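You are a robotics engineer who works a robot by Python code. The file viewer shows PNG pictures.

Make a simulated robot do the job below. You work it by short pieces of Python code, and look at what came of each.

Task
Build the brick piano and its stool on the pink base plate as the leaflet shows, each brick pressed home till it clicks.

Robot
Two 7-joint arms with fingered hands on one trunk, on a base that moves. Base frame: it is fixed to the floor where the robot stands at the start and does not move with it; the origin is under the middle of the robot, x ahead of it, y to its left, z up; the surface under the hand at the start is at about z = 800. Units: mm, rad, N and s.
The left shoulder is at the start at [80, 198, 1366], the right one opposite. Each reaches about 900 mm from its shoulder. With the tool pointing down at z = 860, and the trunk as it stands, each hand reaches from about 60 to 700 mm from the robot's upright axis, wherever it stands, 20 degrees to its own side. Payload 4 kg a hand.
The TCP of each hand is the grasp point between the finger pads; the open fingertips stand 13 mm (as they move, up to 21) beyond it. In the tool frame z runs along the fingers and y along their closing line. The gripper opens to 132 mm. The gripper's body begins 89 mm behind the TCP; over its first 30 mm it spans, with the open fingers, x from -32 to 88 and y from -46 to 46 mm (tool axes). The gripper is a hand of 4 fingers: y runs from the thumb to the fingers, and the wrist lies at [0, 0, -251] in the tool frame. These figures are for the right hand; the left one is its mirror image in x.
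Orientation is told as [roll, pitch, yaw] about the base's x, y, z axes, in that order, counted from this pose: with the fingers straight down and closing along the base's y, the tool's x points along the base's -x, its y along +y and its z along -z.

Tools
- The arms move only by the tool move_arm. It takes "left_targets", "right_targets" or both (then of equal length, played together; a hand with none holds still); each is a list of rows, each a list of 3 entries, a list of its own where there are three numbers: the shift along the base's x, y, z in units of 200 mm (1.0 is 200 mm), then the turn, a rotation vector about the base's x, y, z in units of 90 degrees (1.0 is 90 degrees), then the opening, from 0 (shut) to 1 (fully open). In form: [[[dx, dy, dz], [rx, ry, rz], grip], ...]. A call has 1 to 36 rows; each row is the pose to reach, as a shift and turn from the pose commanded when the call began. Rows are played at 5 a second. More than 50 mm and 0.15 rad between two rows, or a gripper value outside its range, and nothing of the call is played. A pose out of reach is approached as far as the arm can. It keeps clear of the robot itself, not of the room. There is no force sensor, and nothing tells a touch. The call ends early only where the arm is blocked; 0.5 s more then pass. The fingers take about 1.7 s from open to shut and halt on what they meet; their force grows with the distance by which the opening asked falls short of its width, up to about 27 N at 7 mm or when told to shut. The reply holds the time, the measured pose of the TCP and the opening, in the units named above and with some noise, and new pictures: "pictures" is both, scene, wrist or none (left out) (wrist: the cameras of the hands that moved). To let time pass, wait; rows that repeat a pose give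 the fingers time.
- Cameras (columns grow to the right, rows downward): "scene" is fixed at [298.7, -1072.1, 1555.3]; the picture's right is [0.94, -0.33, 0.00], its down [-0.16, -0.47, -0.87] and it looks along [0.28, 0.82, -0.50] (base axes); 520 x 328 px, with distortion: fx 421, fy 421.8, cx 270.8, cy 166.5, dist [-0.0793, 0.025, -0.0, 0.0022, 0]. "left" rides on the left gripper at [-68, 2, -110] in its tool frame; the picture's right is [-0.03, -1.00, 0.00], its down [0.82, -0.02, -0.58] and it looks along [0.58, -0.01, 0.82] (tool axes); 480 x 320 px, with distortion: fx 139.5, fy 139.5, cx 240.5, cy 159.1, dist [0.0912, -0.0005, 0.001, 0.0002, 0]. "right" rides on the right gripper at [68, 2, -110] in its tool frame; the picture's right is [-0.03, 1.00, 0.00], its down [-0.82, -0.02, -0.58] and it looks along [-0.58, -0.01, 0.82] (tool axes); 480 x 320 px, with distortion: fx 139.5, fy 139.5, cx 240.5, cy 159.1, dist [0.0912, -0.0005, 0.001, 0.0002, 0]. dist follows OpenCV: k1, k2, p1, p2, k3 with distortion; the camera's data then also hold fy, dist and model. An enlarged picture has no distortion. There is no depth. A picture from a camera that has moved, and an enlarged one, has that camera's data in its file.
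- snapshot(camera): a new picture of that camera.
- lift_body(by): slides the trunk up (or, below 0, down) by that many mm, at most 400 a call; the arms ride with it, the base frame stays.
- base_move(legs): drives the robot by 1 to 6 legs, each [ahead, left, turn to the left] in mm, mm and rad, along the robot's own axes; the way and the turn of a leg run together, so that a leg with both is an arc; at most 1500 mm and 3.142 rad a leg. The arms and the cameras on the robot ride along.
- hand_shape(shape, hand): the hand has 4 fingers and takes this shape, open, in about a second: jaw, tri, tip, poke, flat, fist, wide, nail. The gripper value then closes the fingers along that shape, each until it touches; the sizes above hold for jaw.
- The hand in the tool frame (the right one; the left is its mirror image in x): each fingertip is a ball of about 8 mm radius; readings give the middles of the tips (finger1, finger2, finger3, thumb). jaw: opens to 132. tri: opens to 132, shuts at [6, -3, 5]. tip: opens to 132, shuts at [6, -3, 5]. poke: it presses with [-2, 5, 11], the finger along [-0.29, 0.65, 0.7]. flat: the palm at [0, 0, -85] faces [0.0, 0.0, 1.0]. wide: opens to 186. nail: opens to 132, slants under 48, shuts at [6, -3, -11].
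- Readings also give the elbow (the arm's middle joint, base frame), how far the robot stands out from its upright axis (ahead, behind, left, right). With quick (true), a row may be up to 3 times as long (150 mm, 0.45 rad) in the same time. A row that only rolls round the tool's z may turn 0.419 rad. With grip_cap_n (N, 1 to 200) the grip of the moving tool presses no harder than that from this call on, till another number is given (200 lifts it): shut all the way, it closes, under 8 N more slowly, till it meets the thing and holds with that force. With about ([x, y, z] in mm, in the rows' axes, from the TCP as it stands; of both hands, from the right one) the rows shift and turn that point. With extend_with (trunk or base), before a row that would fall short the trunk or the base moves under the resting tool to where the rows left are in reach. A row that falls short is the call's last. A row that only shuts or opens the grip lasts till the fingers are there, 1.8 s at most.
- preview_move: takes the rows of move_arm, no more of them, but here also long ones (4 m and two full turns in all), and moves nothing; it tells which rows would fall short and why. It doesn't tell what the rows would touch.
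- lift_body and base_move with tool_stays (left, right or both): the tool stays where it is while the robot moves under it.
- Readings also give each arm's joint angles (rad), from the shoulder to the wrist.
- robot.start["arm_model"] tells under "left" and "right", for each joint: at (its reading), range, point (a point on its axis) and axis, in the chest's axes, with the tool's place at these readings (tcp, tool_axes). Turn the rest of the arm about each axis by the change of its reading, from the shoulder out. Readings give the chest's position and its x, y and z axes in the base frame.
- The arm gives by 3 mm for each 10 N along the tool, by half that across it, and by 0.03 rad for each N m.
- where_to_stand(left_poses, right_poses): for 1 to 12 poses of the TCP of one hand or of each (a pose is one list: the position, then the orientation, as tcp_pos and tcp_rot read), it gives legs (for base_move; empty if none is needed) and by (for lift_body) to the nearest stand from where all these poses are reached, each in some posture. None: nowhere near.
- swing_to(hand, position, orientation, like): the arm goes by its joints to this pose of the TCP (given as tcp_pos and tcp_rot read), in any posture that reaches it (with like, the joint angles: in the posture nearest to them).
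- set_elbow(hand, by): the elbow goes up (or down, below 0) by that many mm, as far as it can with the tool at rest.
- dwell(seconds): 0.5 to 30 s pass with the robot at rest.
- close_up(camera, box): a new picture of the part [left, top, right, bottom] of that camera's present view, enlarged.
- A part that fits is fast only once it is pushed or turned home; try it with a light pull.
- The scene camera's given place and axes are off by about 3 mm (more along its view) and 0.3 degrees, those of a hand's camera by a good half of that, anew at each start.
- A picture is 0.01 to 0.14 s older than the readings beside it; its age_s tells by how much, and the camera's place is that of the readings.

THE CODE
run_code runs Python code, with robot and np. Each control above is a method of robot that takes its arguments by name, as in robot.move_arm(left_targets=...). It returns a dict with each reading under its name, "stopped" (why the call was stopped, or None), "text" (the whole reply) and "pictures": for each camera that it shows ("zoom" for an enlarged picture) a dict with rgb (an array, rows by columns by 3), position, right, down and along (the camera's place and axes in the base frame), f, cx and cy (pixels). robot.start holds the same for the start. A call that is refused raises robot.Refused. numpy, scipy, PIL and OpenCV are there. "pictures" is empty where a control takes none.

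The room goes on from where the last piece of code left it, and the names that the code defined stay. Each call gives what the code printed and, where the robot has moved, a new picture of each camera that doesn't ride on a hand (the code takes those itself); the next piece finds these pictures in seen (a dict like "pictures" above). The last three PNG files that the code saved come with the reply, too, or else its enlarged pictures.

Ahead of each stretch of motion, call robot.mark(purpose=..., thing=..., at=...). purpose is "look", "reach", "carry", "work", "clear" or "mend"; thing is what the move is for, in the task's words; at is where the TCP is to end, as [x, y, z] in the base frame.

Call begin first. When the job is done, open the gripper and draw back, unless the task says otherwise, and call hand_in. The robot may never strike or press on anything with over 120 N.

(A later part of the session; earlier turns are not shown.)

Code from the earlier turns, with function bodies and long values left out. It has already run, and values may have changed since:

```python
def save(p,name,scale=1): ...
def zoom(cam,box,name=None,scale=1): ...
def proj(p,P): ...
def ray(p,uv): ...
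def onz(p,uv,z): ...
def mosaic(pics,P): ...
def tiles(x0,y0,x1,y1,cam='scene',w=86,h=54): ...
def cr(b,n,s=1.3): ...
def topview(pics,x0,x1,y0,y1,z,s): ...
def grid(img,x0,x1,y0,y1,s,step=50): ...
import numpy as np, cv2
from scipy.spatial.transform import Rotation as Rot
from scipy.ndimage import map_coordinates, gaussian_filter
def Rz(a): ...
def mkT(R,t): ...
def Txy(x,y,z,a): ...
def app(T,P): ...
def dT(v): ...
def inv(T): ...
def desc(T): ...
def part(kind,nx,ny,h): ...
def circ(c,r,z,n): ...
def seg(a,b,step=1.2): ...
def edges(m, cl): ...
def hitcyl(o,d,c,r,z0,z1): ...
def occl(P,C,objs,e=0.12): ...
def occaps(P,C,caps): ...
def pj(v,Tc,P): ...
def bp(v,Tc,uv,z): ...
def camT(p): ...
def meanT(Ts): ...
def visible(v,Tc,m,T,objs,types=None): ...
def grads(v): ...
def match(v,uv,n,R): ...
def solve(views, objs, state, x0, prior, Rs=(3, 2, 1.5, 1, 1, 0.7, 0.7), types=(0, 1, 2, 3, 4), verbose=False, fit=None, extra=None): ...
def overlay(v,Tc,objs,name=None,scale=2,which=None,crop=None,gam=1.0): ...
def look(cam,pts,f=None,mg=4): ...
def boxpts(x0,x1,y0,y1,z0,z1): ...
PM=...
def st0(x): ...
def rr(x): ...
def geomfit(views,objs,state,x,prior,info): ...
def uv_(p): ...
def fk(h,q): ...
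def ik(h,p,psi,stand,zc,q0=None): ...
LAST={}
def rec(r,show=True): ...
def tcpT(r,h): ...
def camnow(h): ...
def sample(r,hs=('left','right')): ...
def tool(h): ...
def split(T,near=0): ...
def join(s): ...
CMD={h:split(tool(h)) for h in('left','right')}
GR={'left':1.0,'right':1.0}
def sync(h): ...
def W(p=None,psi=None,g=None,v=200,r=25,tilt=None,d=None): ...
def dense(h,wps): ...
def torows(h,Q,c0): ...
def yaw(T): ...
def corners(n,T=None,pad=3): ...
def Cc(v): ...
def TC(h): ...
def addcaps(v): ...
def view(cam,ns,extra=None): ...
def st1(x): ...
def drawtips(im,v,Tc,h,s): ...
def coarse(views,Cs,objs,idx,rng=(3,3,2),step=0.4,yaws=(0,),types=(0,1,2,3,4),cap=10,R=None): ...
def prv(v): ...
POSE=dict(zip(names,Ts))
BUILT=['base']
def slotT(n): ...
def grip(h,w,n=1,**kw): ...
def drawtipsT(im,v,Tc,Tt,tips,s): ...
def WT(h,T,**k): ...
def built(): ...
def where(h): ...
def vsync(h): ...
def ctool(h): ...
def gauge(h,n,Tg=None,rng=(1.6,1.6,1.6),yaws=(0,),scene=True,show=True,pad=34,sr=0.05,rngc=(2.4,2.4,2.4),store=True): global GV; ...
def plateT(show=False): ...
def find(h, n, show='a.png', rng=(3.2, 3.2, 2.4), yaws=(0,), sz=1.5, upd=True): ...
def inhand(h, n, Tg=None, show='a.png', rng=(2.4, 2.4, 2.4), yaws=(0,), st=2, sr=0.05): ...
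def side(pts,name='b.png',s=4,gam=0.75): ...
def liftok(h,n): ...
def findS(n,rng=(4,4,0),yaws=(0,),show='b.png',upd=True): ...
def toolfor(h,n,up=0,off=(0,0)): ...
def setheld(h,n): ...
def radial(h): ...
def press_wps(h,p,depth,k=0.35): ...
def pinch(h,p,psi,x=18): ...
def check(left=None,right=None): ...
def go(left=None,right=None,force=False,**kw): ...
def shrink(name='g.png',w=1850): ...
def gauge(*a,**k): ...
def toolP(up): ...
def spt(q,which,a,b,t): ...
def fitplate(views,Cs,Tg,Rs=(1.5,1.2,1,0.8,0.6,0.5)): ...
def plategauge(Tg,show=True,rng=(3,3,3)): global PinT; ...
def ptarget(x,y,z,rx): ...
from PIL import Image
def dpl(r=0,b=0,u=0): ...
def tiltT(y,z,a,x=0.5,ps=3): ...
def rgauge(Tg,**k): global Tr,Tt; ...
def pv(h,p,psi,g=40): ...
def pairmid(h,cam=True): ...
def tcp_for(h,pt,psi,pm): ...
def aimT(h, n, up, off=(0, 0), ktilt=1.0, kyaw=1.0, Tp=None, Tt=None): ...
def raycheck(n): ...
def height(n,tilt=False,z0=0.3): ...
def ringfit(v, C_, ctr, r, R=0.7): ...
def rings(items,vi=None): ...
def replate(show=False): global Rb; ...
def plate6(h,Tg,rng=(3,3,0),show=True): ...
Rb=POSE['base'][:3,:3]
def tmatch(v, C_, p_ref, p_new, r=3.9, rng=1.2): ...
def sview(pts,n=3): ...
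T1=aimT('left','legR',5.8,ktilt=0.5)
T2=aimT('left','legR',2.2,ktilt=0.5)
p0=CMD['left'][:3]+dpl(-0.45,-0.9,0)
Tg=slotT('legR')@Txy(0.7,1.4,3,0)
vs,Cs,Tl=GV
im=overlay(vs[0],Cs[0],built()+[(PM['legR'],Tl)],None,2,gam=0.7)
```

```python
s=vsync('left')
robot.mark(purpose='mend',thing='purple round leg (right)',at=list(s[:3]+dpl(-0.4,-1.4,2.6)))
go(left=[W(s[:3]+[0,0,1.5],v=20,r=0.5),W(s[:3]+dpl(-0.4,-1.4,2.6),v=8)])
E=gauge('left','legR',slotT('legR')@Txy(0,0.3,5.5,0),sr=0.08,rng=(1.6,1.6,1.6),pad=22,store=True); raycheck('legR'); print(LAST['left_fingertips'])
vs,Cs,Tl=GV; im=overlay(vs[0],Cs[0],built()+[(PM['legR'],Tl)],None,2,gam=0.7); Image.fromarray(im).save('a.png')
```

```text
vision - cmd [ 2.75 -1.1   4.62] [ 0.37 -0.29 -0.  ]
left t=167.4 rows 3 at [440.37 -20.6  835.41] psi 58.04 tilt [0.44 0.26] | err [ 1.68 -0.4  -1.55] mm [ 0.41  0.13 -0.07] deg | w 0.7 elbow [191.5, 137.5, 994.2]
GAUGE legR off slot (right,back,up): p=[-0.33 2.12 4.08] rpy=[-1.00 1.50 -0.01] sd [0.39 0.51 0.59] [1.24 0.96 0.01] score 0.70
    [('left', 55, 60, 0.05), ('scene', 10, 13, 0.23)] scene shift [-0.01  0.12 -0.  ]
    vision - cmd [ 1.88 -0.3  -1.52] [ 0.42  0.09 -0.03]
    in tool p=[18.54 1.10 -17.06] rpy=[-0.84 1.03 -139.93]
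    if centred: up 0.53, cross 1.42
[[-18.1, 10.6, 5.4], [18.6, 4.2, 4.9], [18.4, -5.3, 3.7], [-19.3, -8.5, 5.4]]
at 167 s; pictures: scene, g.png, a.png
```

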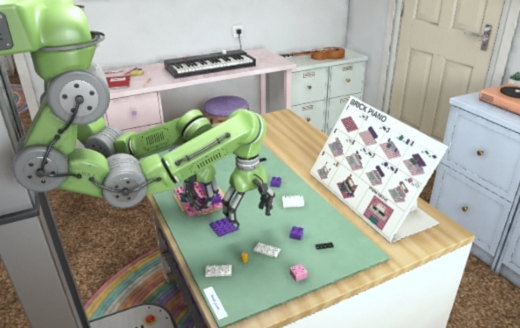

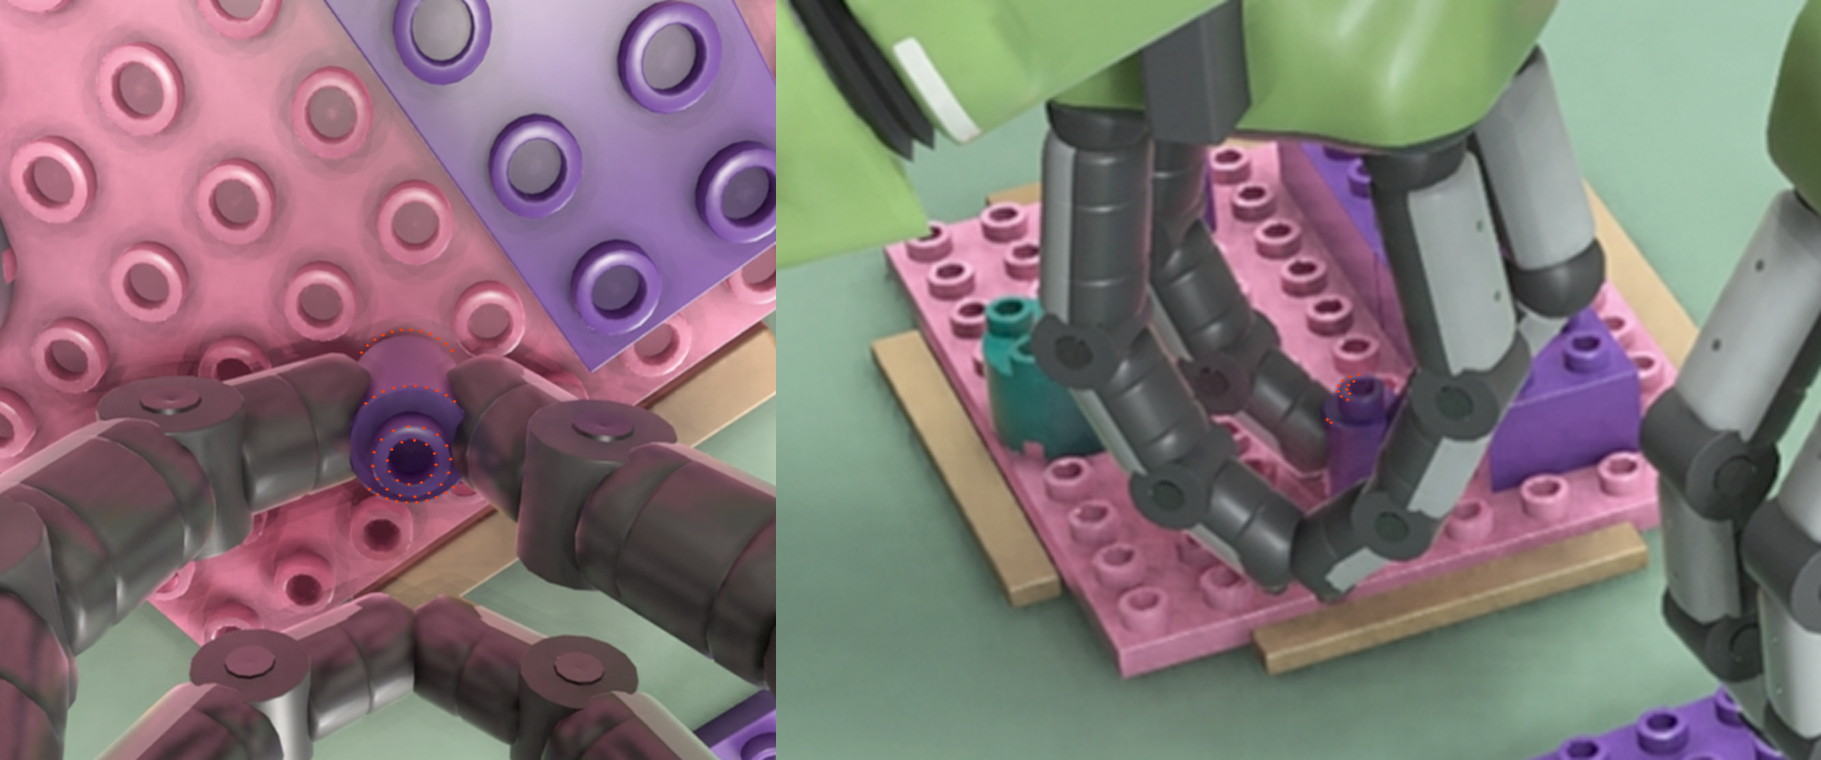

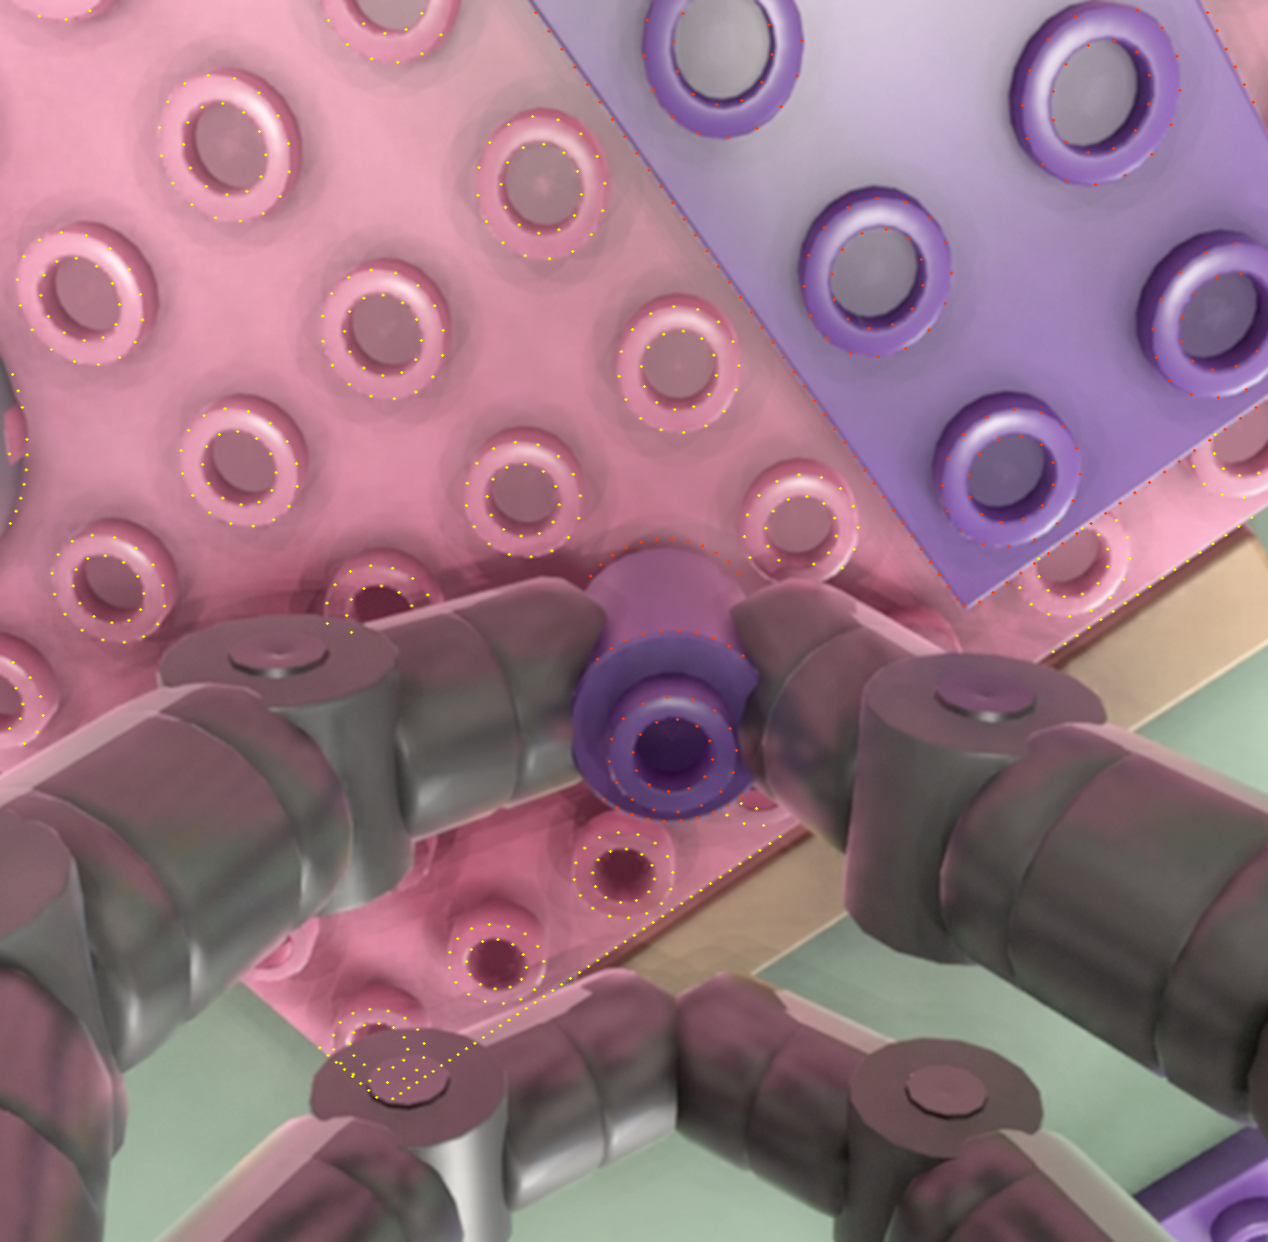

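```python
rec(robot.dwell(seconds=0.5))
def roundfit(h,n,show=True):
    # refine a 1x1 round: top from its rings, foot from the strongest bottom arc
    vs,Cs,Tl=GV; v,C_=vs[0],Cs[0]; g=gaussian_filter(v['rgb'].astype(np.float32),(1.2,1.2,0))
    topc=app(Tl,np.array([0,0,21.5])); e=C_[:3,3]-topc; a0=np.arctan2(e[1],e[0]); t=a0+np.radians(np.linspace(-42,42,29)); E_=np.c_[np.cos(t),np.sin(t),0*t]
    best=None
    for dx in np.arange(-3,3.01,0.1):
        for dy in np.arange(-3,3.01,0.1):
            b=topc+[dx,dy,0]; ax=np.array([-dx,-dy,np.sqrt(21.5**2-dx*dx-dy*dy)])/21.5; b[2]=topc[2]-21.5*ax[2]
            Er=E_-(E_@ax)[:,None]*ax; P=np.vstack([b+Er*7.35+0.3*ax,b+Er*8.05+0.3*ax]); uv=pj(v,C_,P)
            c=np.stack([map_coordinates(g[...,k],[uv[:,1],uv[:,0]],order=1) for k in range(3)],1); d=c[29:]-c[:29]
            sc_=np.sqrt(np.maximum(d@np.array([0.8,0.2,-0.55]),0) if n.startswith('leg') else np.linalg.norm(d,axis=1)).sum()
            if best is None or sc_>best[0]: best=(sc_,b.copy(),ax)
    _,b,ax=best; R=Rot.from_rotvec(np.cross([0,0,1],ax)).as_matrix(); T=mkT(R@Rz(np.radians(yaw(Tl))),b)
    S_=slotT(n)[:3,3]; print('ROUND',n,'foot',np.round(Rb.T@(b-S_),2),'top',np.round(Rb.T@(topc-S_)-[0,0,21.5],2),'lean(right,back) deg',np.round(np.degrees((Rb.T@ax)[:2]),1))
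    if show: Image.fromarray(overlay(v,C_,built()+[(PM[n],T)],None,1.6,gam=0.7)).save('a.png')
    return T
E=gauge('left','legR',slotT('legR')@Txy(0,1,5,0),sr=0.08,rng=(2,2,1.6),pad=22,store=True,scene=False,show=False); print(LAST['left_fingertips'])
Tl=roundfit('left','legR')
```

```text
GAUGE legR off slot (right,back,up): p=[-0.12 2.10 3.98] rpy=[-0.77 1.27 -0.01] sd [0.43 0.51 1.03] [1.14 0.91 0.01] score 0.86
    [('left', 56, 59, 0.05)] scene shift 
    vision - cmd [-0.05 -0.07  0.05] [-0.1   0.06 -0.  ]
    in tool p=[18.49 0.98 -17.17] rpy=[-0.54 0.90 -139.92]
[[-18.1, 10.6, 5.4], [18.6, 4.2, 4.9], [18.4, -5.3, 3.7], [-19.3, -8.5, 5.4]]
ROUND legR foot [-0.72  1.93  4.01] top [0.36 2.39 3.98] lean(right,back) deg [2.9 1.2]
at 168 s; pictures: scene, a.png
```

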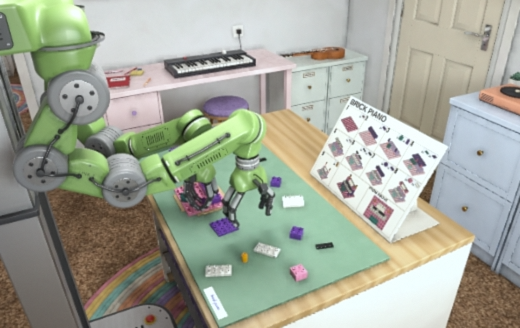

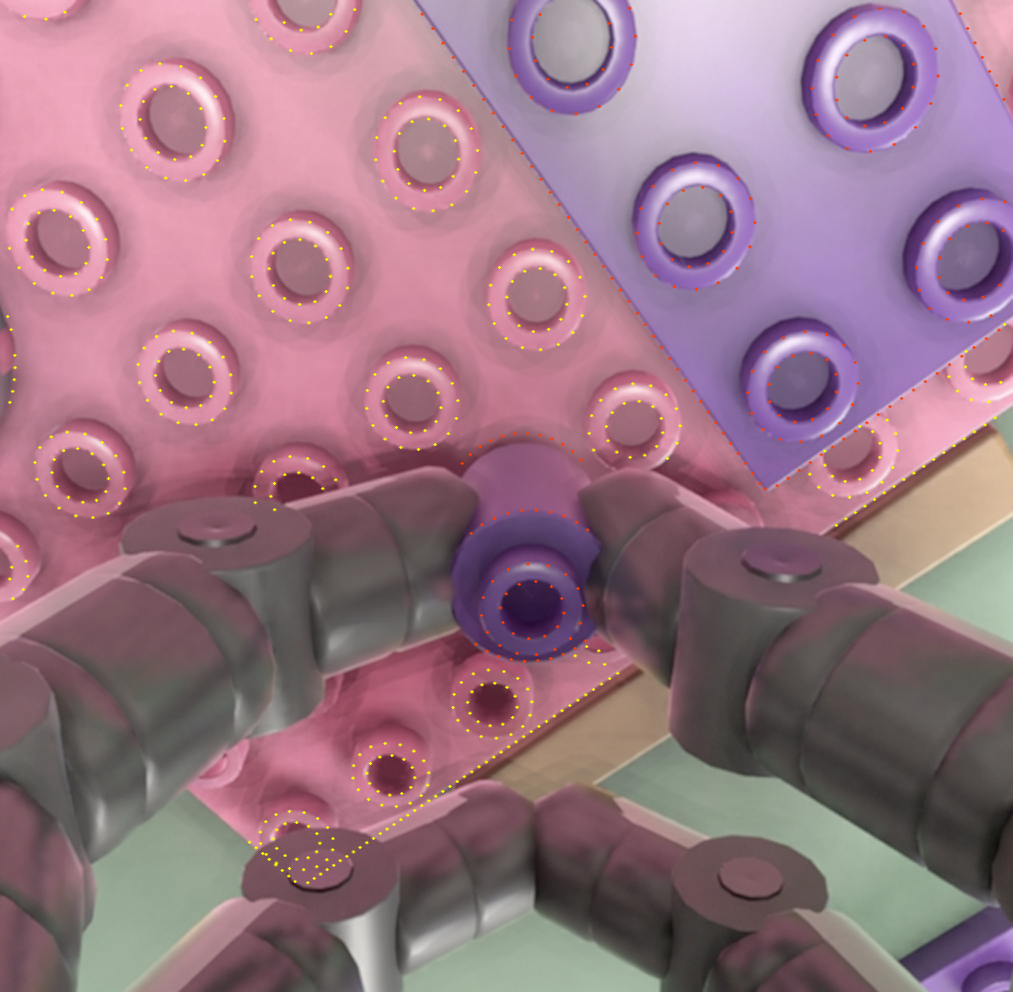

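```python
def roundfit(h,n,show=True,col=None):
    vs,Cs,Tl=GV; v,C_=vs[0],Cs[0]; g=gaussian_filter(v['rgb'].astype(np.float32),(1.0,1.0,0)); g=np.log(g+8); g=g-g.mean(2,keepdims=True)
    col=np.array(col if col is not None else ([0.6,0.2,-0.8] if n.startswith('leg') else [-0.4,-0.4,0.8]))
    topc=app(Tl,np.array([0,0,21.5])); e=C_[:3,3]-topc; a0=np.arctan2(e[1],e[0]); t=a0+np.radians(np.linspace(-45,45,29)); E_=np.c_[np.cos(t),np.sin(t),0*t]
    best=None
    for dx in np.arange(-3,3.01,0.1):
        for dy in np.arange(-3,3.01,0.1):
            b=topc+[dx,dy,0]; ax=np.array([-dx,-dy,np.sqrt(21.5**2-dx*dx-dy*dy)])/21.5; b[2]=topc[2]-21.5*ax[2]
            Er=E_-(E_@ax)[:,None]*ax; P=np.vstack([b+Er*7.55+0.4*ax,b+Er*8.05+0.4*ax]); uv=pj(v,C_,P)
            c=np.stack([map_coordinates(g[...,k],[uv[:,1],uv[:,0]],order=1) for k in range(3)],1); d=c[29:]-c[:29]
            sc_=np.sqrt(np.maximum(d@col,0)).sum()
            if best is None or sc_>best[0]: best=(sc_,b.copy(),ax)
    _,b,ax=best; R=Rot.from_rotvec(np.cross([0,0,1],ax)).as_matrix(); T=mkT(R@Rz(np.radians(yaw(Tl))),b)
    S_=slotT(n)[:3,3]; print('ROUND',n,'foot',np.round(Rb.T@(b-S_),2),'top',np.round(Rb.T@(topc-S_)-[0,0,21.5],2),'lean(right,back) deg',np.round(np.degrees((Rb.T@ax)[:2]),1))
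    if show: Image.fromarray(overlay(v,C_,built()+[(PM[n],T)],None,1.6,gam=0.7)).save('a.png')
    return T
Tl=roundfit('left','legR')
v=sview(corners('legR',slotT('legR'),pad=30)); C_=Cc(v)
o=tmatch(v,C_,(56,40,29.9),(56.3,-6,33.4),rng=3); print(o)
```

```text
ROUND legR foot [0.12 1.41 4.  ] top [0.36 2.39 3.98] lean(right,back) deg [0.6 2.6]
(array([-0.25506469,  0.74430644]), np.float32(0.88501215), np.float64(0.2997227245441406), np.float64(-0.6443471946695616))
at 168 s; pictures: a.png
```

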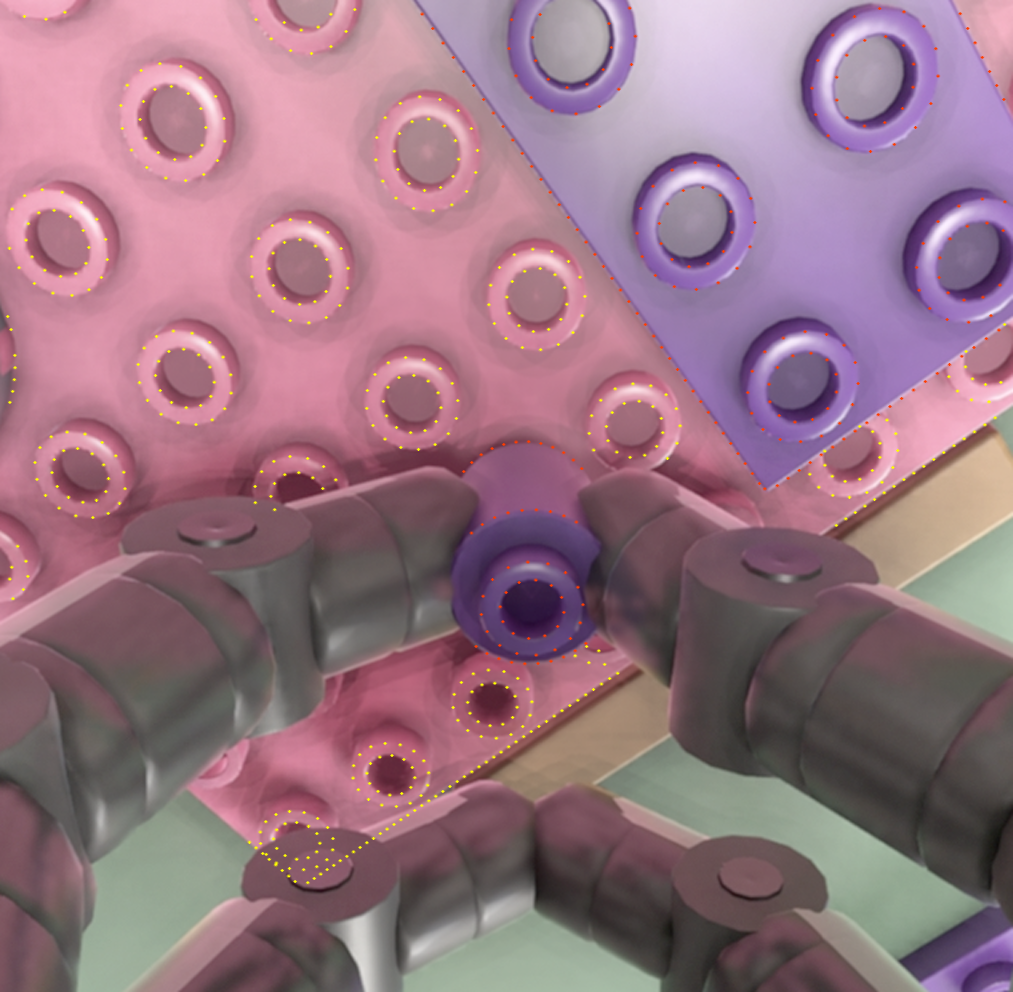

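```python
T1=aimT('left','legR',4.8,Tp=Tl,ktilt=0.9)
go(left=[WT('left',T1,v=8)])
E=gauge('left','legR',slotT('legR')@Txy(0,0,4.5,0),sr=0.08,rng=(2,2,1.2),pad=22,store=True,scene=False,show=False); print(LAST['left_fingertips'])
Tl=roundfit('left','legR')
def tri(n,Tl,ref):
    # true height of a 1x1 round from the hand view's ray and the scene view of its stud
    v=sview(corners(n,slotT(n),pad=45),2); C_=Cc(v); Bi=inv(POSE['base'])
    p=app(Bi@Tl,np.array([0,0,23.5])); rh=app(Bi,GV[1][0][:3,3])-p; rh/=rh[2]
    o=tmatch(v,C_,ref,p,rng=2.4); rs_=app(Bi,C_[:3,3])-p; rs_/=rs_[2]; a=(rh-rs_)[:2]; dz=o[0]@a/(a@a)
    print('TRI dz %.2f resid %.2f ncc %.2f'%(dz,np.linalg.norm(o[0]-dz*a),o[1])); T=Txy(*(Rb@rh*dz),0)@Tl
    print('   foot',np.round(Rb.T@(T[:3,3]-slotT(n)[:3,3]),2)); return T
Tl=tri('legR',Tl,(56,40,29.9))
```

```text
left t=168.7 rows 2 at [437.26 -21.06 836.34] psi 58.24 tilt [ 0.06 -1.96] | err [-1.14 -0.46  0.34] mm [-0.04  0.16  0.16] deg | w 0.7 elbow [182.9, 139.6, 993.4]
GAUGE legR off slot (right,back,up): p=[0.22 -1.08 3.96] rpy=[0.57 0.09 0.00] sd [0.38 0.36 1.12] [0.83 0.74 0.01] score 0.86
    [('left', 57, 59, 0.06)] scene shift 
    vision - cmd [-1.05 -0.14 -0.05] [0.03 0.1  0.12]
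    in tool p=[17.67 1.18 -17.94] rpy=[-1.44 0.25 -140.04]
[[-18.1, 10.6, 5.4], [18.6, 4.2, 4.9], [18.4, -5.3, 3.7], [-19.3, -8.5, 5.4]]
ROUND legR foot [-0.03 -1.15  3.96] top [ 0.26 -1.3   3.96] lean(right,back) deg [ 0.8 -0.4]
TRI dz 0.43 resid 0.18 ncc 0.95
   foot [-0.2  -1.04  4.39]
at 169 s; pictures: scene, a.png
```

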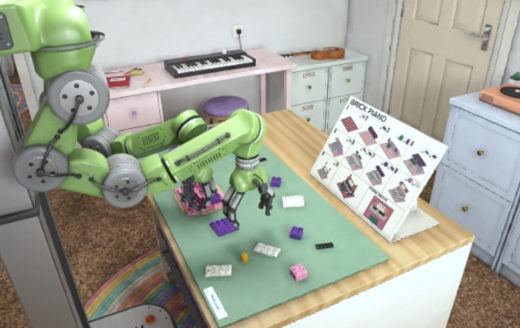

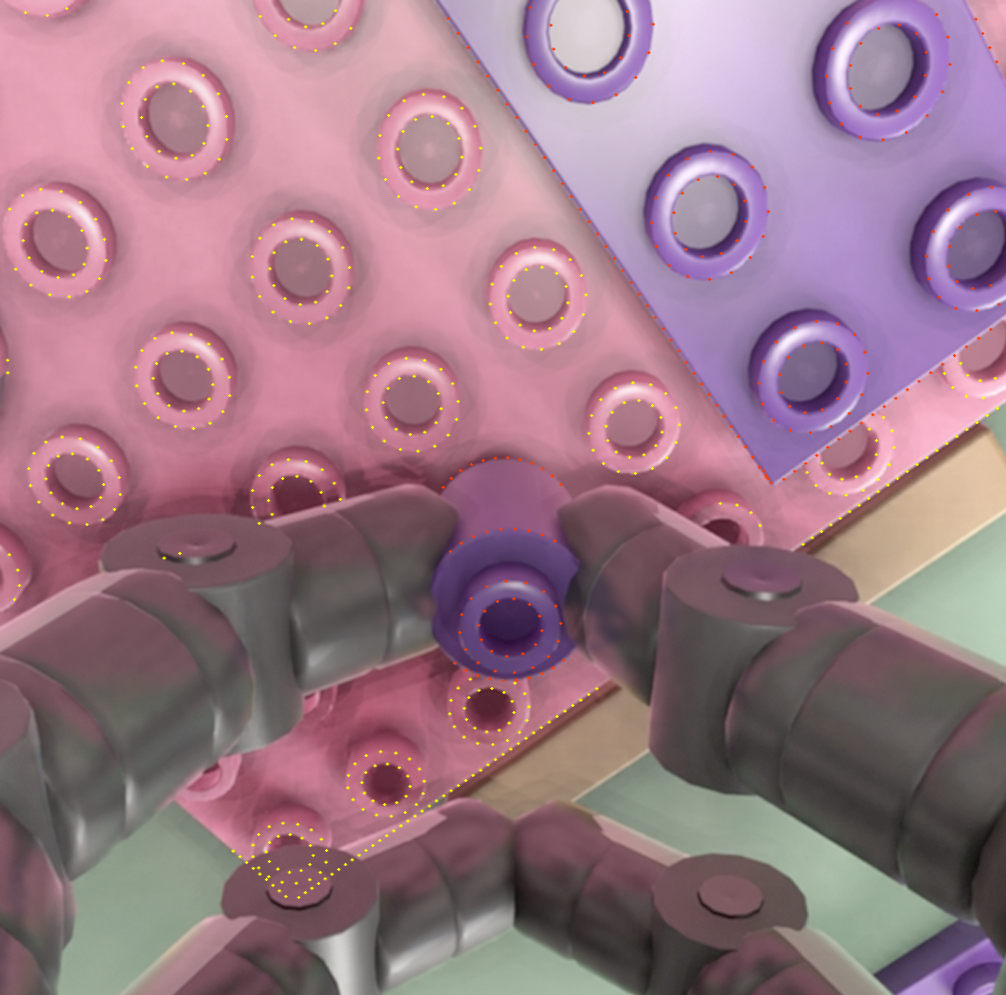

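```python
robot.mark(purpose='work',thing='purple round leg (right)',at=list(CMD['left'][:3]-[0,0,4.4]))
go(left=[W(d=dpl(0.1,0.25,-2.6),v=8)])
E=gauge('left','legR',slotT('legR')@Txy(0,0,3,0),sr=0.08,rng=(2,2,1.2),pad=22,store=False,scene=False,show=False); print(LAST['left_fingertips'])
Tl=roundfit('left','legR'); Tl=tri('legR',Tl,(56,40,29.9))
```

```text
left t=169.3 rows 2 at [438.35 -19.9  834.9 ] psi 58.07 tilt [ 0.13 -2.05] | err [0.73 0.9  1.56] mm [ 0.01 -0.03 -0.13] deg | w 0.7 elbow [182.9, 139.6, 993.4]
GAUGE legR off slot (right,back,up): p=[0.05 0.43 2.78] rpy=[2.42 1.07 0.02] sd [0.44 0.46 1.04] [1.03 0.9  0.01] score 0.82
    [('left', 57, 59, 0.06)] scene shift 
    vision - cmd [0.54 0.02 1.19] [-0.01 -0.    0.03]
    in tool p=[18.39 0.82 -17.73] rpy=[0.40 1.24 -140.09]
[[-18.1, 10.6, 5.4], [18.6, 4.2, 4.9], [18.4, -5.3, 3.7], [-19.3, -8.5, 5.4]]
ROUND legR foot [ 0.09 -0.22  2.76] top [ 0.45 -0.48  2.76] lean(right,back) deg [ 1.  -0.7]
TRI dz 0.65 resid 0.04 ncc 0.93
   foot [-0.17 -0.04  3.41]
at 169 s; pictures: scene, a.png
```

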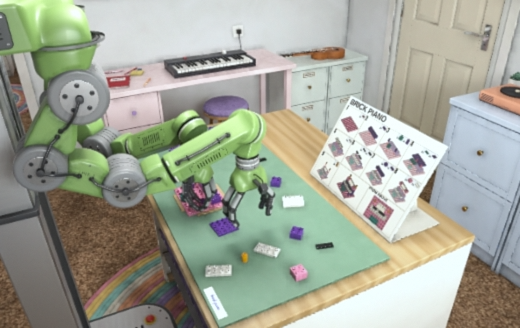

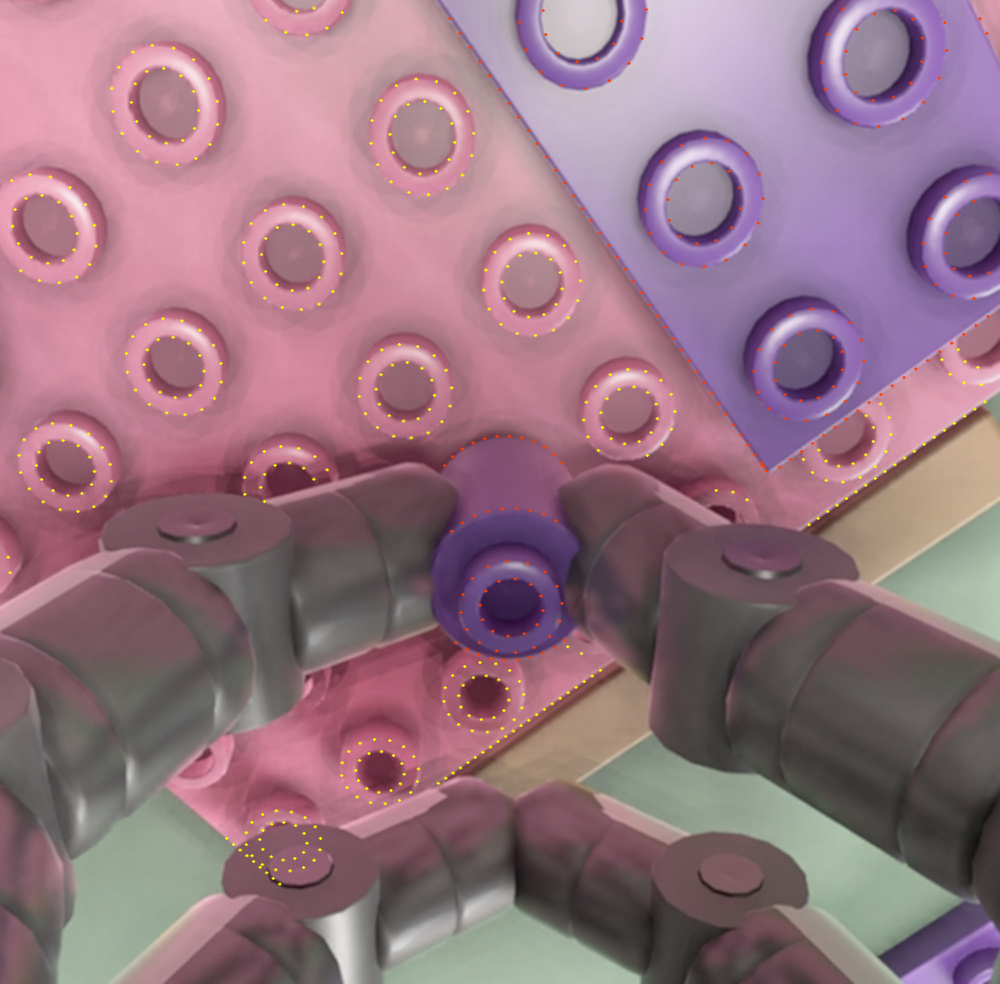

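```python
go(left=press_wps('left',CMD['left'][:3],12.5,k=0.26))
E=gauge('left','legR',slotT('legR')@Txy(0,0,0.5,0),sr=0.05,rng=(1.2,1.2,1.6),pad=22,store=False,scene=False,show=False); print(LAST['left_fingertips'])
Tl=roundfit('left','legR'); Tl=tri('legR',Tl,(56,40,29.9))
```

```text
left t=170.1 rows 3 at [437.2  -21.41 827.99] psi 58.00 tilt [ 0.21 -2.68] | err [ 2.31 -2.37  7.14] mm [ 0.09 -0.66 -0.2 ] deg | w 1.2 elbow [180.4, 142.1, 986.2]
GAUGE legR off slot (right,back,up): p=[-0.51 -0.27 -0.05] rpy=[-0.55 1.23 -0.01] sd [0.72 0.4  1.02] [0.99 1.45 0.01] score 0.88
    [('left', 55, 60, 0.04)] scene shift 
    vision - cmd [ 2.74 -1.75  7.39] [ 0.07 -0.76  0.06]
    in tool p=[18.60 1.31 -14.40] rpy=[-3.33 1.43 -140.17]
[[-17.9, 10.0, 5.0], [17.7, 3.3, 4.2], [18.4, -5.3, 3.7], [-19.3, -8.5, 5.4]]
ROUND legR foot [ 0.14 -0.19 -0.06] top [-0.05 -0.06 -0.06] lean(right,back) deg [-0.5  0.3]
TRI dz -0.05 resid 0.05 ncc 0.95
   foot [ 0.16 -0.2  -0.11]
at 170 s; pictures: scene, a.png
```

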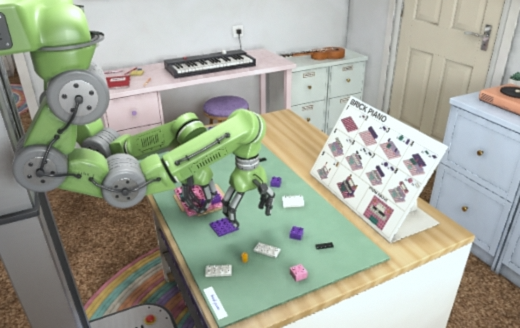

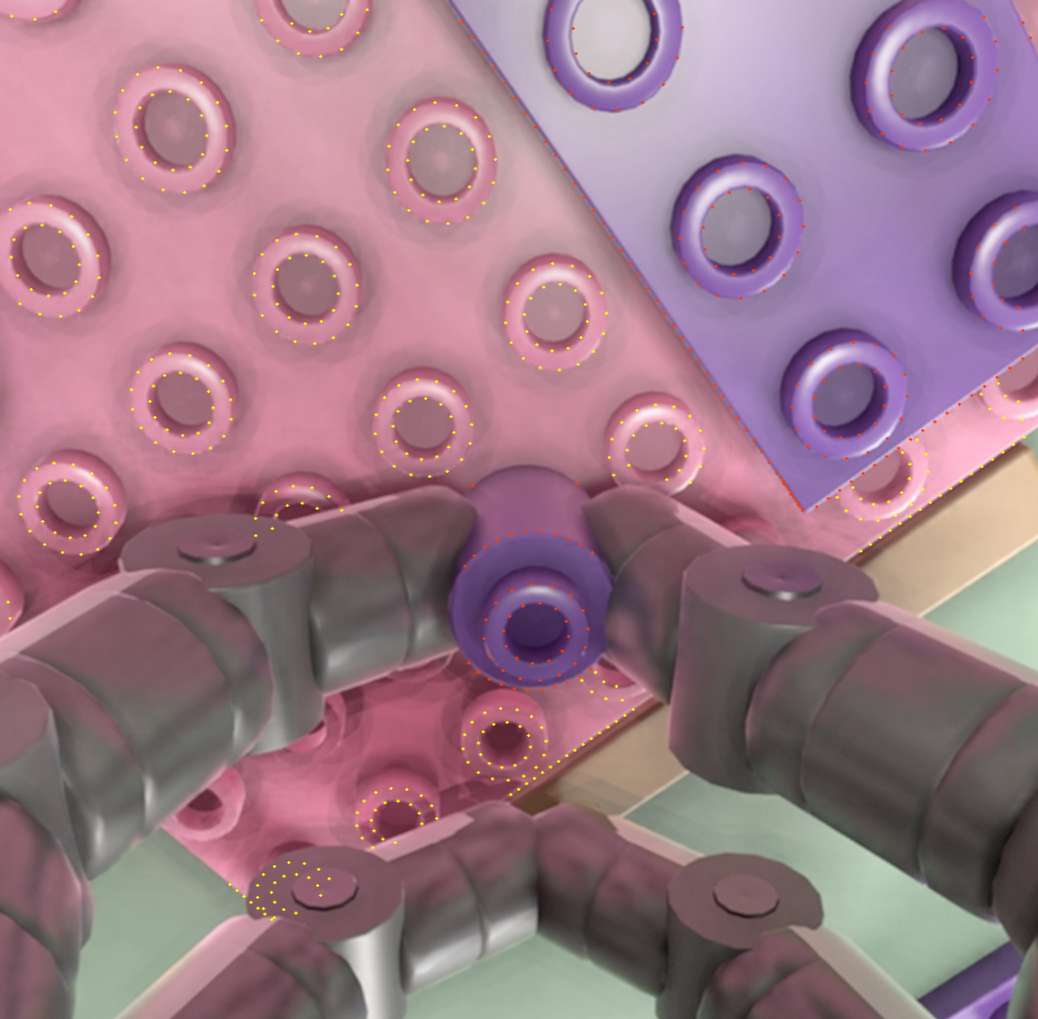

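```python
s=vsync('left')
robot.mark(purpose='clear',thing='purple round leg (right)',at=list(s[:3]+[0,0,45]))
go(left=[W(s[:3]+[-0.5,0.3,2.6],v=40)])
r=rec(robot.move_arm(left_targets=[[[0,0,0],[0,0,0],19/132],[[0,0,2/200],[0,0,0],20/132],[[0,0,4.5/200],[0,0,0],21/132]],grip_cap_n=200)); CMD['left'][2]+=4.5; GR['left']=21/132
print(r['left_fingertips'])
go(left=[W(d=[0,0,14],g=24,v=60,r=4),W(d=[-2,8,30],g=30,tilt=[0,0],v=120)])
BUILT.append('legR'); replate()
E=gauge('left','legR',slotT('legR'),sr=0.02,rng=(0.8,0.8,0.8),pad=40)
v=sview(corners('base',pad=10)); C_=Cc(v)
for new in [(56,-8,29.9),(-56,-8,29.9),(40,24,29.9)]:
    o=tmatch(v,C_,(56,24,29.9),new); print(new,np.round(o[0],2),'ncc %.2f up %.2f cross %.2f'%o[1:])
```

```text
vision - cmd [ 2.74 -1.75  7.39] [ 0.07 -0.76  0.06]
left t=170.7 rows 2 at [436.2  -20.46 830.32] psi 57.99 tilt [ 0.19 -1.91] | err [-0.94  0.03 -0.52] mm [ 0.06  0.11 -0.2 ] deg | w 0.1 elbow [180.5, 143.9, 986.9]
[[-18.2, 19.4, 5.3], [18.7, 21.6, 6.1], [17.8, -19.2, 4.8], [-19.0, -18.3, 5.0]]
left t=173.8 rows 4 at [434.17 -12.05 879.34] psi 58.08 tilt [-0.15 -0.19] | err [-0.97  0.44  0.  ] mm [-0.15 -0.19 -0.12] deg | w 31.2 elbow [188.6, 141.5, 1017.8]
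plate moved [-0.69 -0.48] deg -0.36 score 0.87 vs home p=[-0.81 0.26 0.00] rpy=[0.00 0.00 -0.37]
GAUGE legR off slot (right,back,up): p=[-0.10 -0.04 0.44] rpy=[-0.31 -0.06 0.00] sd [0.22 0.16 0.35] [0.52 0.59 0.01] score 0.89
    [('left', 130, 132, 0.06), ('scene', 103, 121, 0.34)] scene shift [-0.02 -0.01 -0.  ]
    vision - cmd [-1.39  0.18  0.  ] [-0.25 -0.28 -0.05]
    in tool p=[12.80 -6.38 -64.54] rpy=[-0.56 0.22 -140.35]
(56, -8, 29.9) [0.25 0.2 ] ncc 0.95 up -0.12 cross -0.26
(-56, -8, 29.9) [-0.06  0.1 ] ncc 0.38 up 0.05 cross -0.08
(40, 24, 29.9) [-0.    0.01] ncc 0.99 up 0.00 cross -0.01
at 174 s; pictures: scene, g.png
```

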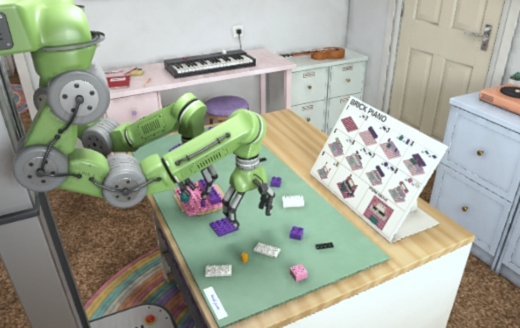

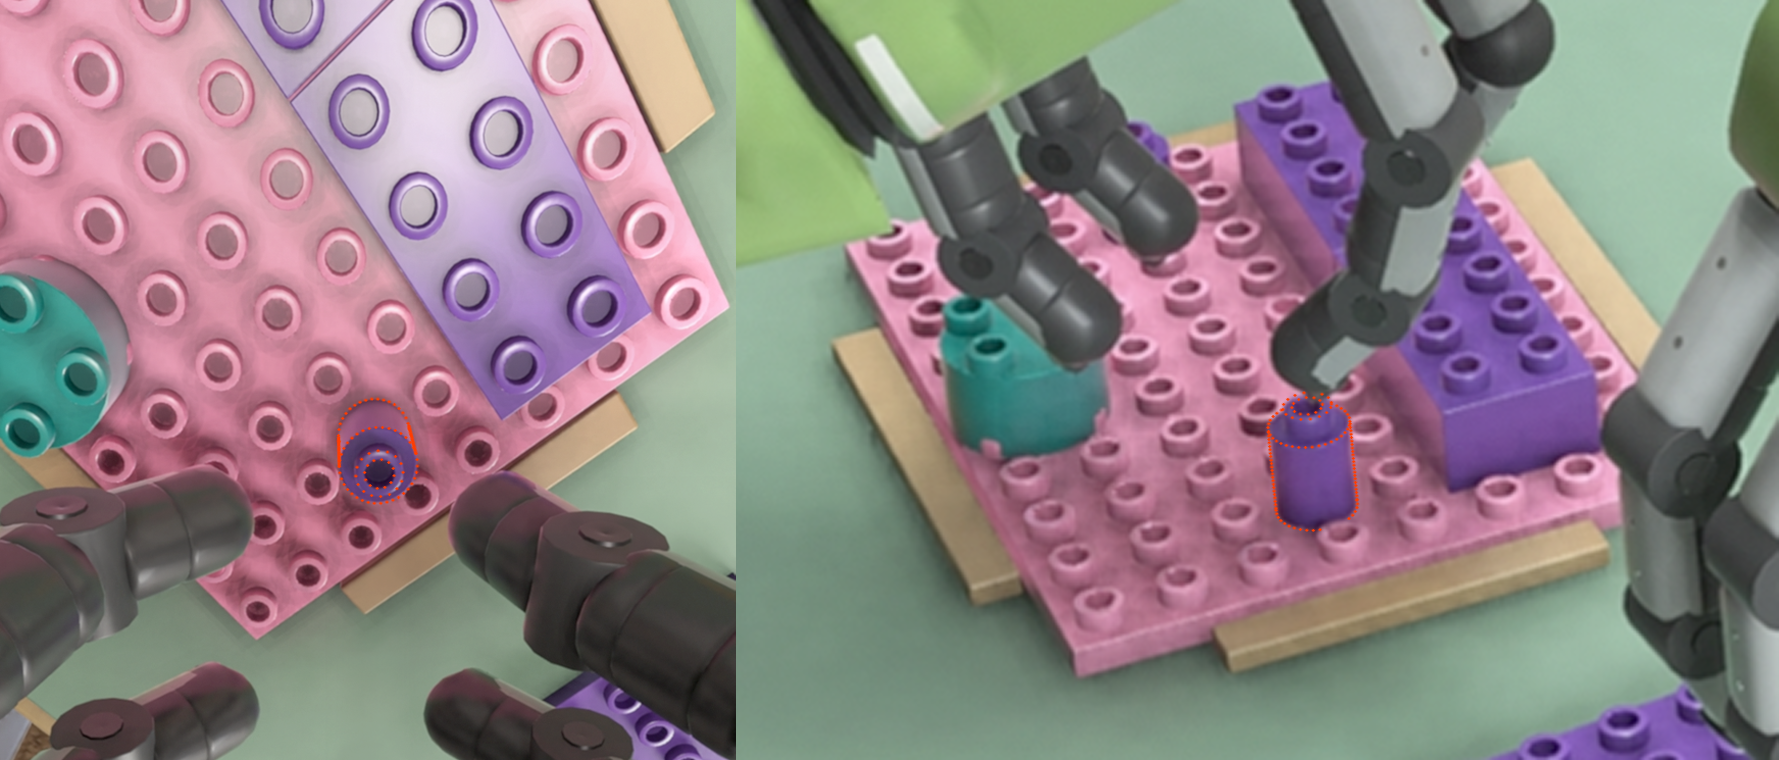

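```python
print(desc(POSE['P1']),desc(POSE['P2']))
ps1=yaw(POSE['P1'])%90; ps2=yaw(POSE['P2'])%90+90; print(ps1,ps2)
h1=POSE['P1'][:3,3]+[0,0,36]; h2=POSE['P2'][:3,3]+[0,0,36]
sync('right')
robot.mark(purpose='reach',thing='purple 4x4 plates',at=list(h2))
LW=[W([468,190,885],g=70,v=240,r=60,tilt=[0,0]),W(h1+[6,-25,18],psi=ps1,g=82,v=240,r=15),W(h1,v=90)]
RW=[W(h2+[10,-14,22],psi=ps2,g=82,v=100,r=12,tilt=[0,0]),W(h2,v=80)]
def j3(h,q):
    a=np.radians(27)+(q[1]+1.09938); r_=168*np.cos(a); return np.round([77.4-r_*np.cos(q[0]),197.5+7-r_*np.sin(q[0])*(1 if h=='left' else -1)],0)
r=go(left=LW,right=RW)
print(j3('left',r['left_joint angles']),r['left_joint angles'])
T1_=find('left','P1',show='a.png',yaws=(-1,0,1)); T2_=find('right','P2',show='b.png',yaws=(-1,0,1)); print(LAST['left_fingertips'],LAST['right_fingertips'])
```

```text
p=[436.46 404.15 807.99] rpy=[0.00 0.00 -137.12] p=[483.02 -121.62 807.99] rpy=[0.00 0.00 -76.93]
42.87549218889083 103.06810784921738
left t=176.7 rows 12 at [436.02 404.43 843.18] psi 42.80 tilt [-0.13 -0.04] | err [-0.44  0.28 -0.81] mm [-0.13 -0.04 -0.07] deg | w 80.5 elbow [194.4, 219.8, 1039.0]
right t=176.7 rows 12 at [ 482.32 -119.58  843.28] psi 103.21 tilt [-0.03  0.05] | err [-0.7   2.04 -0.71] mm [-0.03  0.05  0.15] deg | w 81.0 elbow [196.8, -218.9, 1032.0]
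[ 16. 169.] [0.52, -0.433, 1.206, 1.08, 2.267, 2.354, -2.361]
 view 0 obj 0 n 691 / 718 med 0.29 px (0.06 mm)
found P1 p=[436.03 402.97 808.22] rpy=[0.00 0.00 -137.14] vs map [-0.43 -1.18  0.24] cmd-rep [ 0.44 -0.28  0.81] sd [0.06 0.07 0.16 0.  ] score 0.88
 view 0 obj 0 n 709 / 718 med 0.24 px (0.05 mm)
found P2 p=[482.62 -121.41 808.57] rpy=[0.00 0.00 -76.97] vs map [-0.4   0.21  0.58] cmd-rep [ 0.7  -2.04  0.71] sd [0.04 0.07 0.15 0.  ] score 0.90
[[-17.3, 49.4, 4.3], [17.2, 49.5, 4.8], [18.8, -48.7, 5.6], [-19.2, -49.2, 4.6]] [[18.1, 48.2, 4.5], [-18.0, 47.8, 4.2], [-18.3, -47.7, 5.4], [18.9, -48.4, 5.0]]
at 177 s; pictures: scene, a.png, b.png
```

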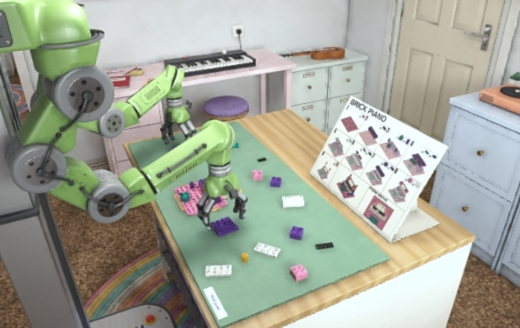

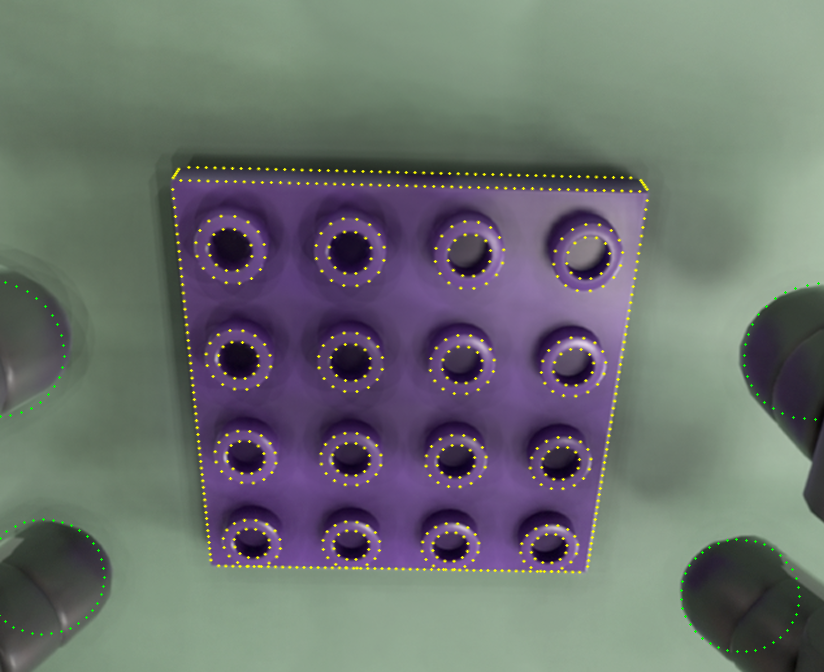

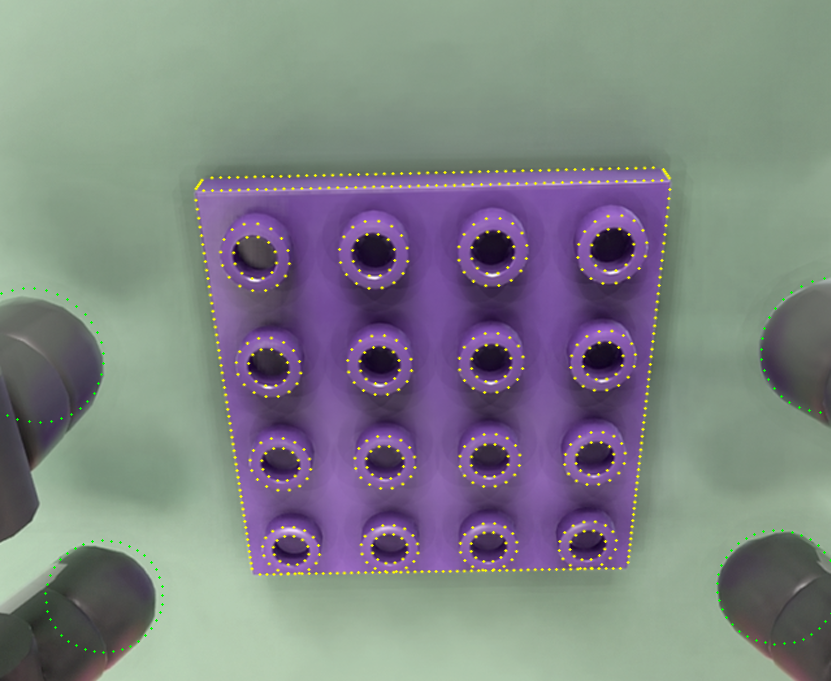

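```python
g2_=T2_[:3,3]+[0,0,12.3]; ps2=yaw(T2_)%90+90
robot.mark(purpose='reach',thing='purple 4x4 plate (right)',at=list(g2_))
go(right=[W(g2_+[0,0,8],psi=ps2,tilt=[0,0],g=76,v=80,r=3),W(g2_,g=74,v=50)])
print(LAST['right_fingertips'])
_=grip('right',0,grip_cap_n=8)
T=inhand('right','P2',T2_,rng=(2,2,2.4))
```

```text
right t=177.7 rows 3 at [ 483.19 -121.56  822.87] psi 103.17 tilt [-0.02 -0.02] | err [ 0.58 -0.16  2.  ] mm [-0.02 -0.02  0.14] deg | w 71.4 elbow [194.1, -217.0, 1023.6]
[[18.2, 43.6, 4.9], [-18.4, 43.5, 5.0], [-18.1, -43.8, 5.0], [17.8, -43.9, 5.0]]
right t=180.8 width 0.0 tips [[17.8, 5.3, -10.5], [-18.6, 5.8, -10.1], [-18.0, -6.7, -10.0], [18.0, -7.3, -10.4]] off [ 0.48 -0.22 -0.48]
 view 0 obj 0 n 257 / 299 med 0.45 px (0.07 mm)
held P2 in tool p=[1.48 -0.31 -12.55] rpy=[-0.37 0.29 -179.79] sd [0.12 0.14 0.25] [0.64 0.41 0.23] score 0.75
at 181 s; pictures: scene, a.png
```

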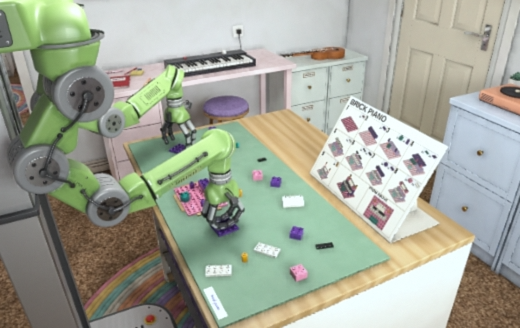

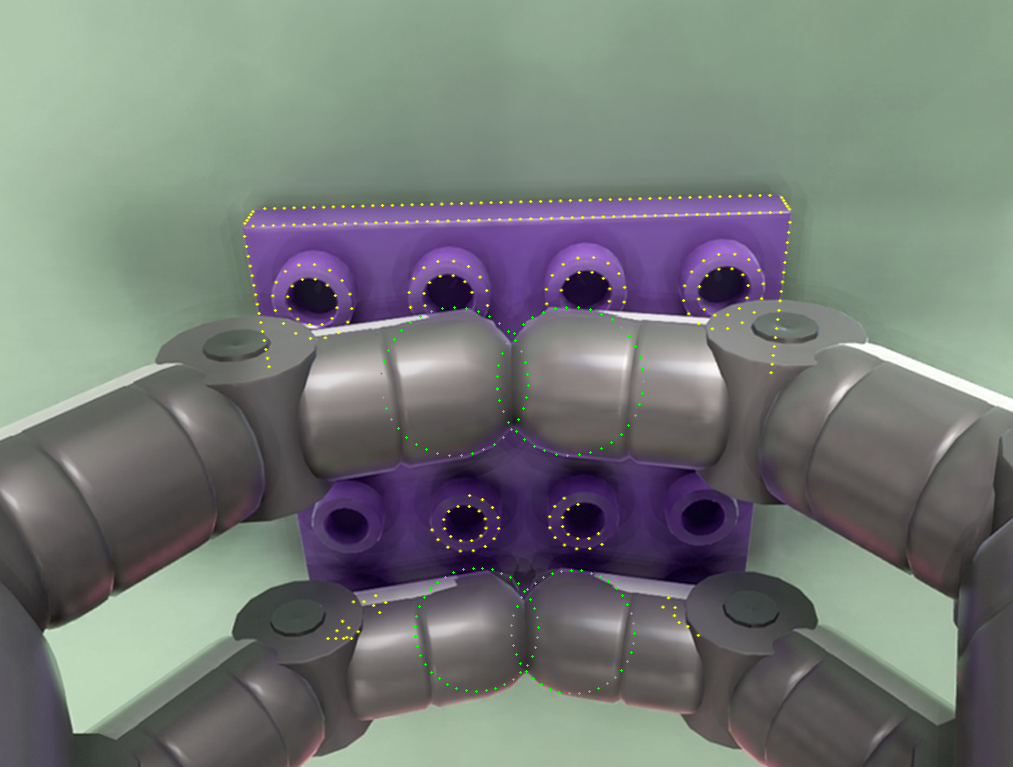

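```python
robot.mark(purpose='mend',thing='purple 4x4 plate (right)',at=list(g2_))
go(right=[W(d=[0,0,14],v=70)],grip_cap_n=200)
r=rec(robot.hand_shape(shape='jaw',hand='right')); GR['right']=1.0; print(r['right_fingertips'],r['right_width'])
T2_=find('right','P2',show='b.png')
```

```text
right t=181.8 rows 2 at [ 483.09 -120.14  833.63] psi 103.21 tilt [-0.06  0.01] | err [ 0.48  1.27 -1.23] mm [-0.06  0.01  0.18] deg | w 0.0 elbow [194.9, -216.7, 1029.9]
[[17.8, 69.6, 7.0], [-18.1, 67.6, 6.6], [-17.8, -71.1, 6.5], [19.2, -70.0, 6.8]] 122.6
 view 0 obj 0 n 710 / 718 med 0.21 px (0.04 mm)
found P2 p=[482.25 -120.52 809.11] rpy=[0.00 0.00 -76.57] vs map [-0.77  1.1   1.12] cmd-rep [-0.57 -1.28  1.22] sd [0.04 0.07 0.13 0.  ] score 0.87
at 183 s; pictures: scene, b.png
```

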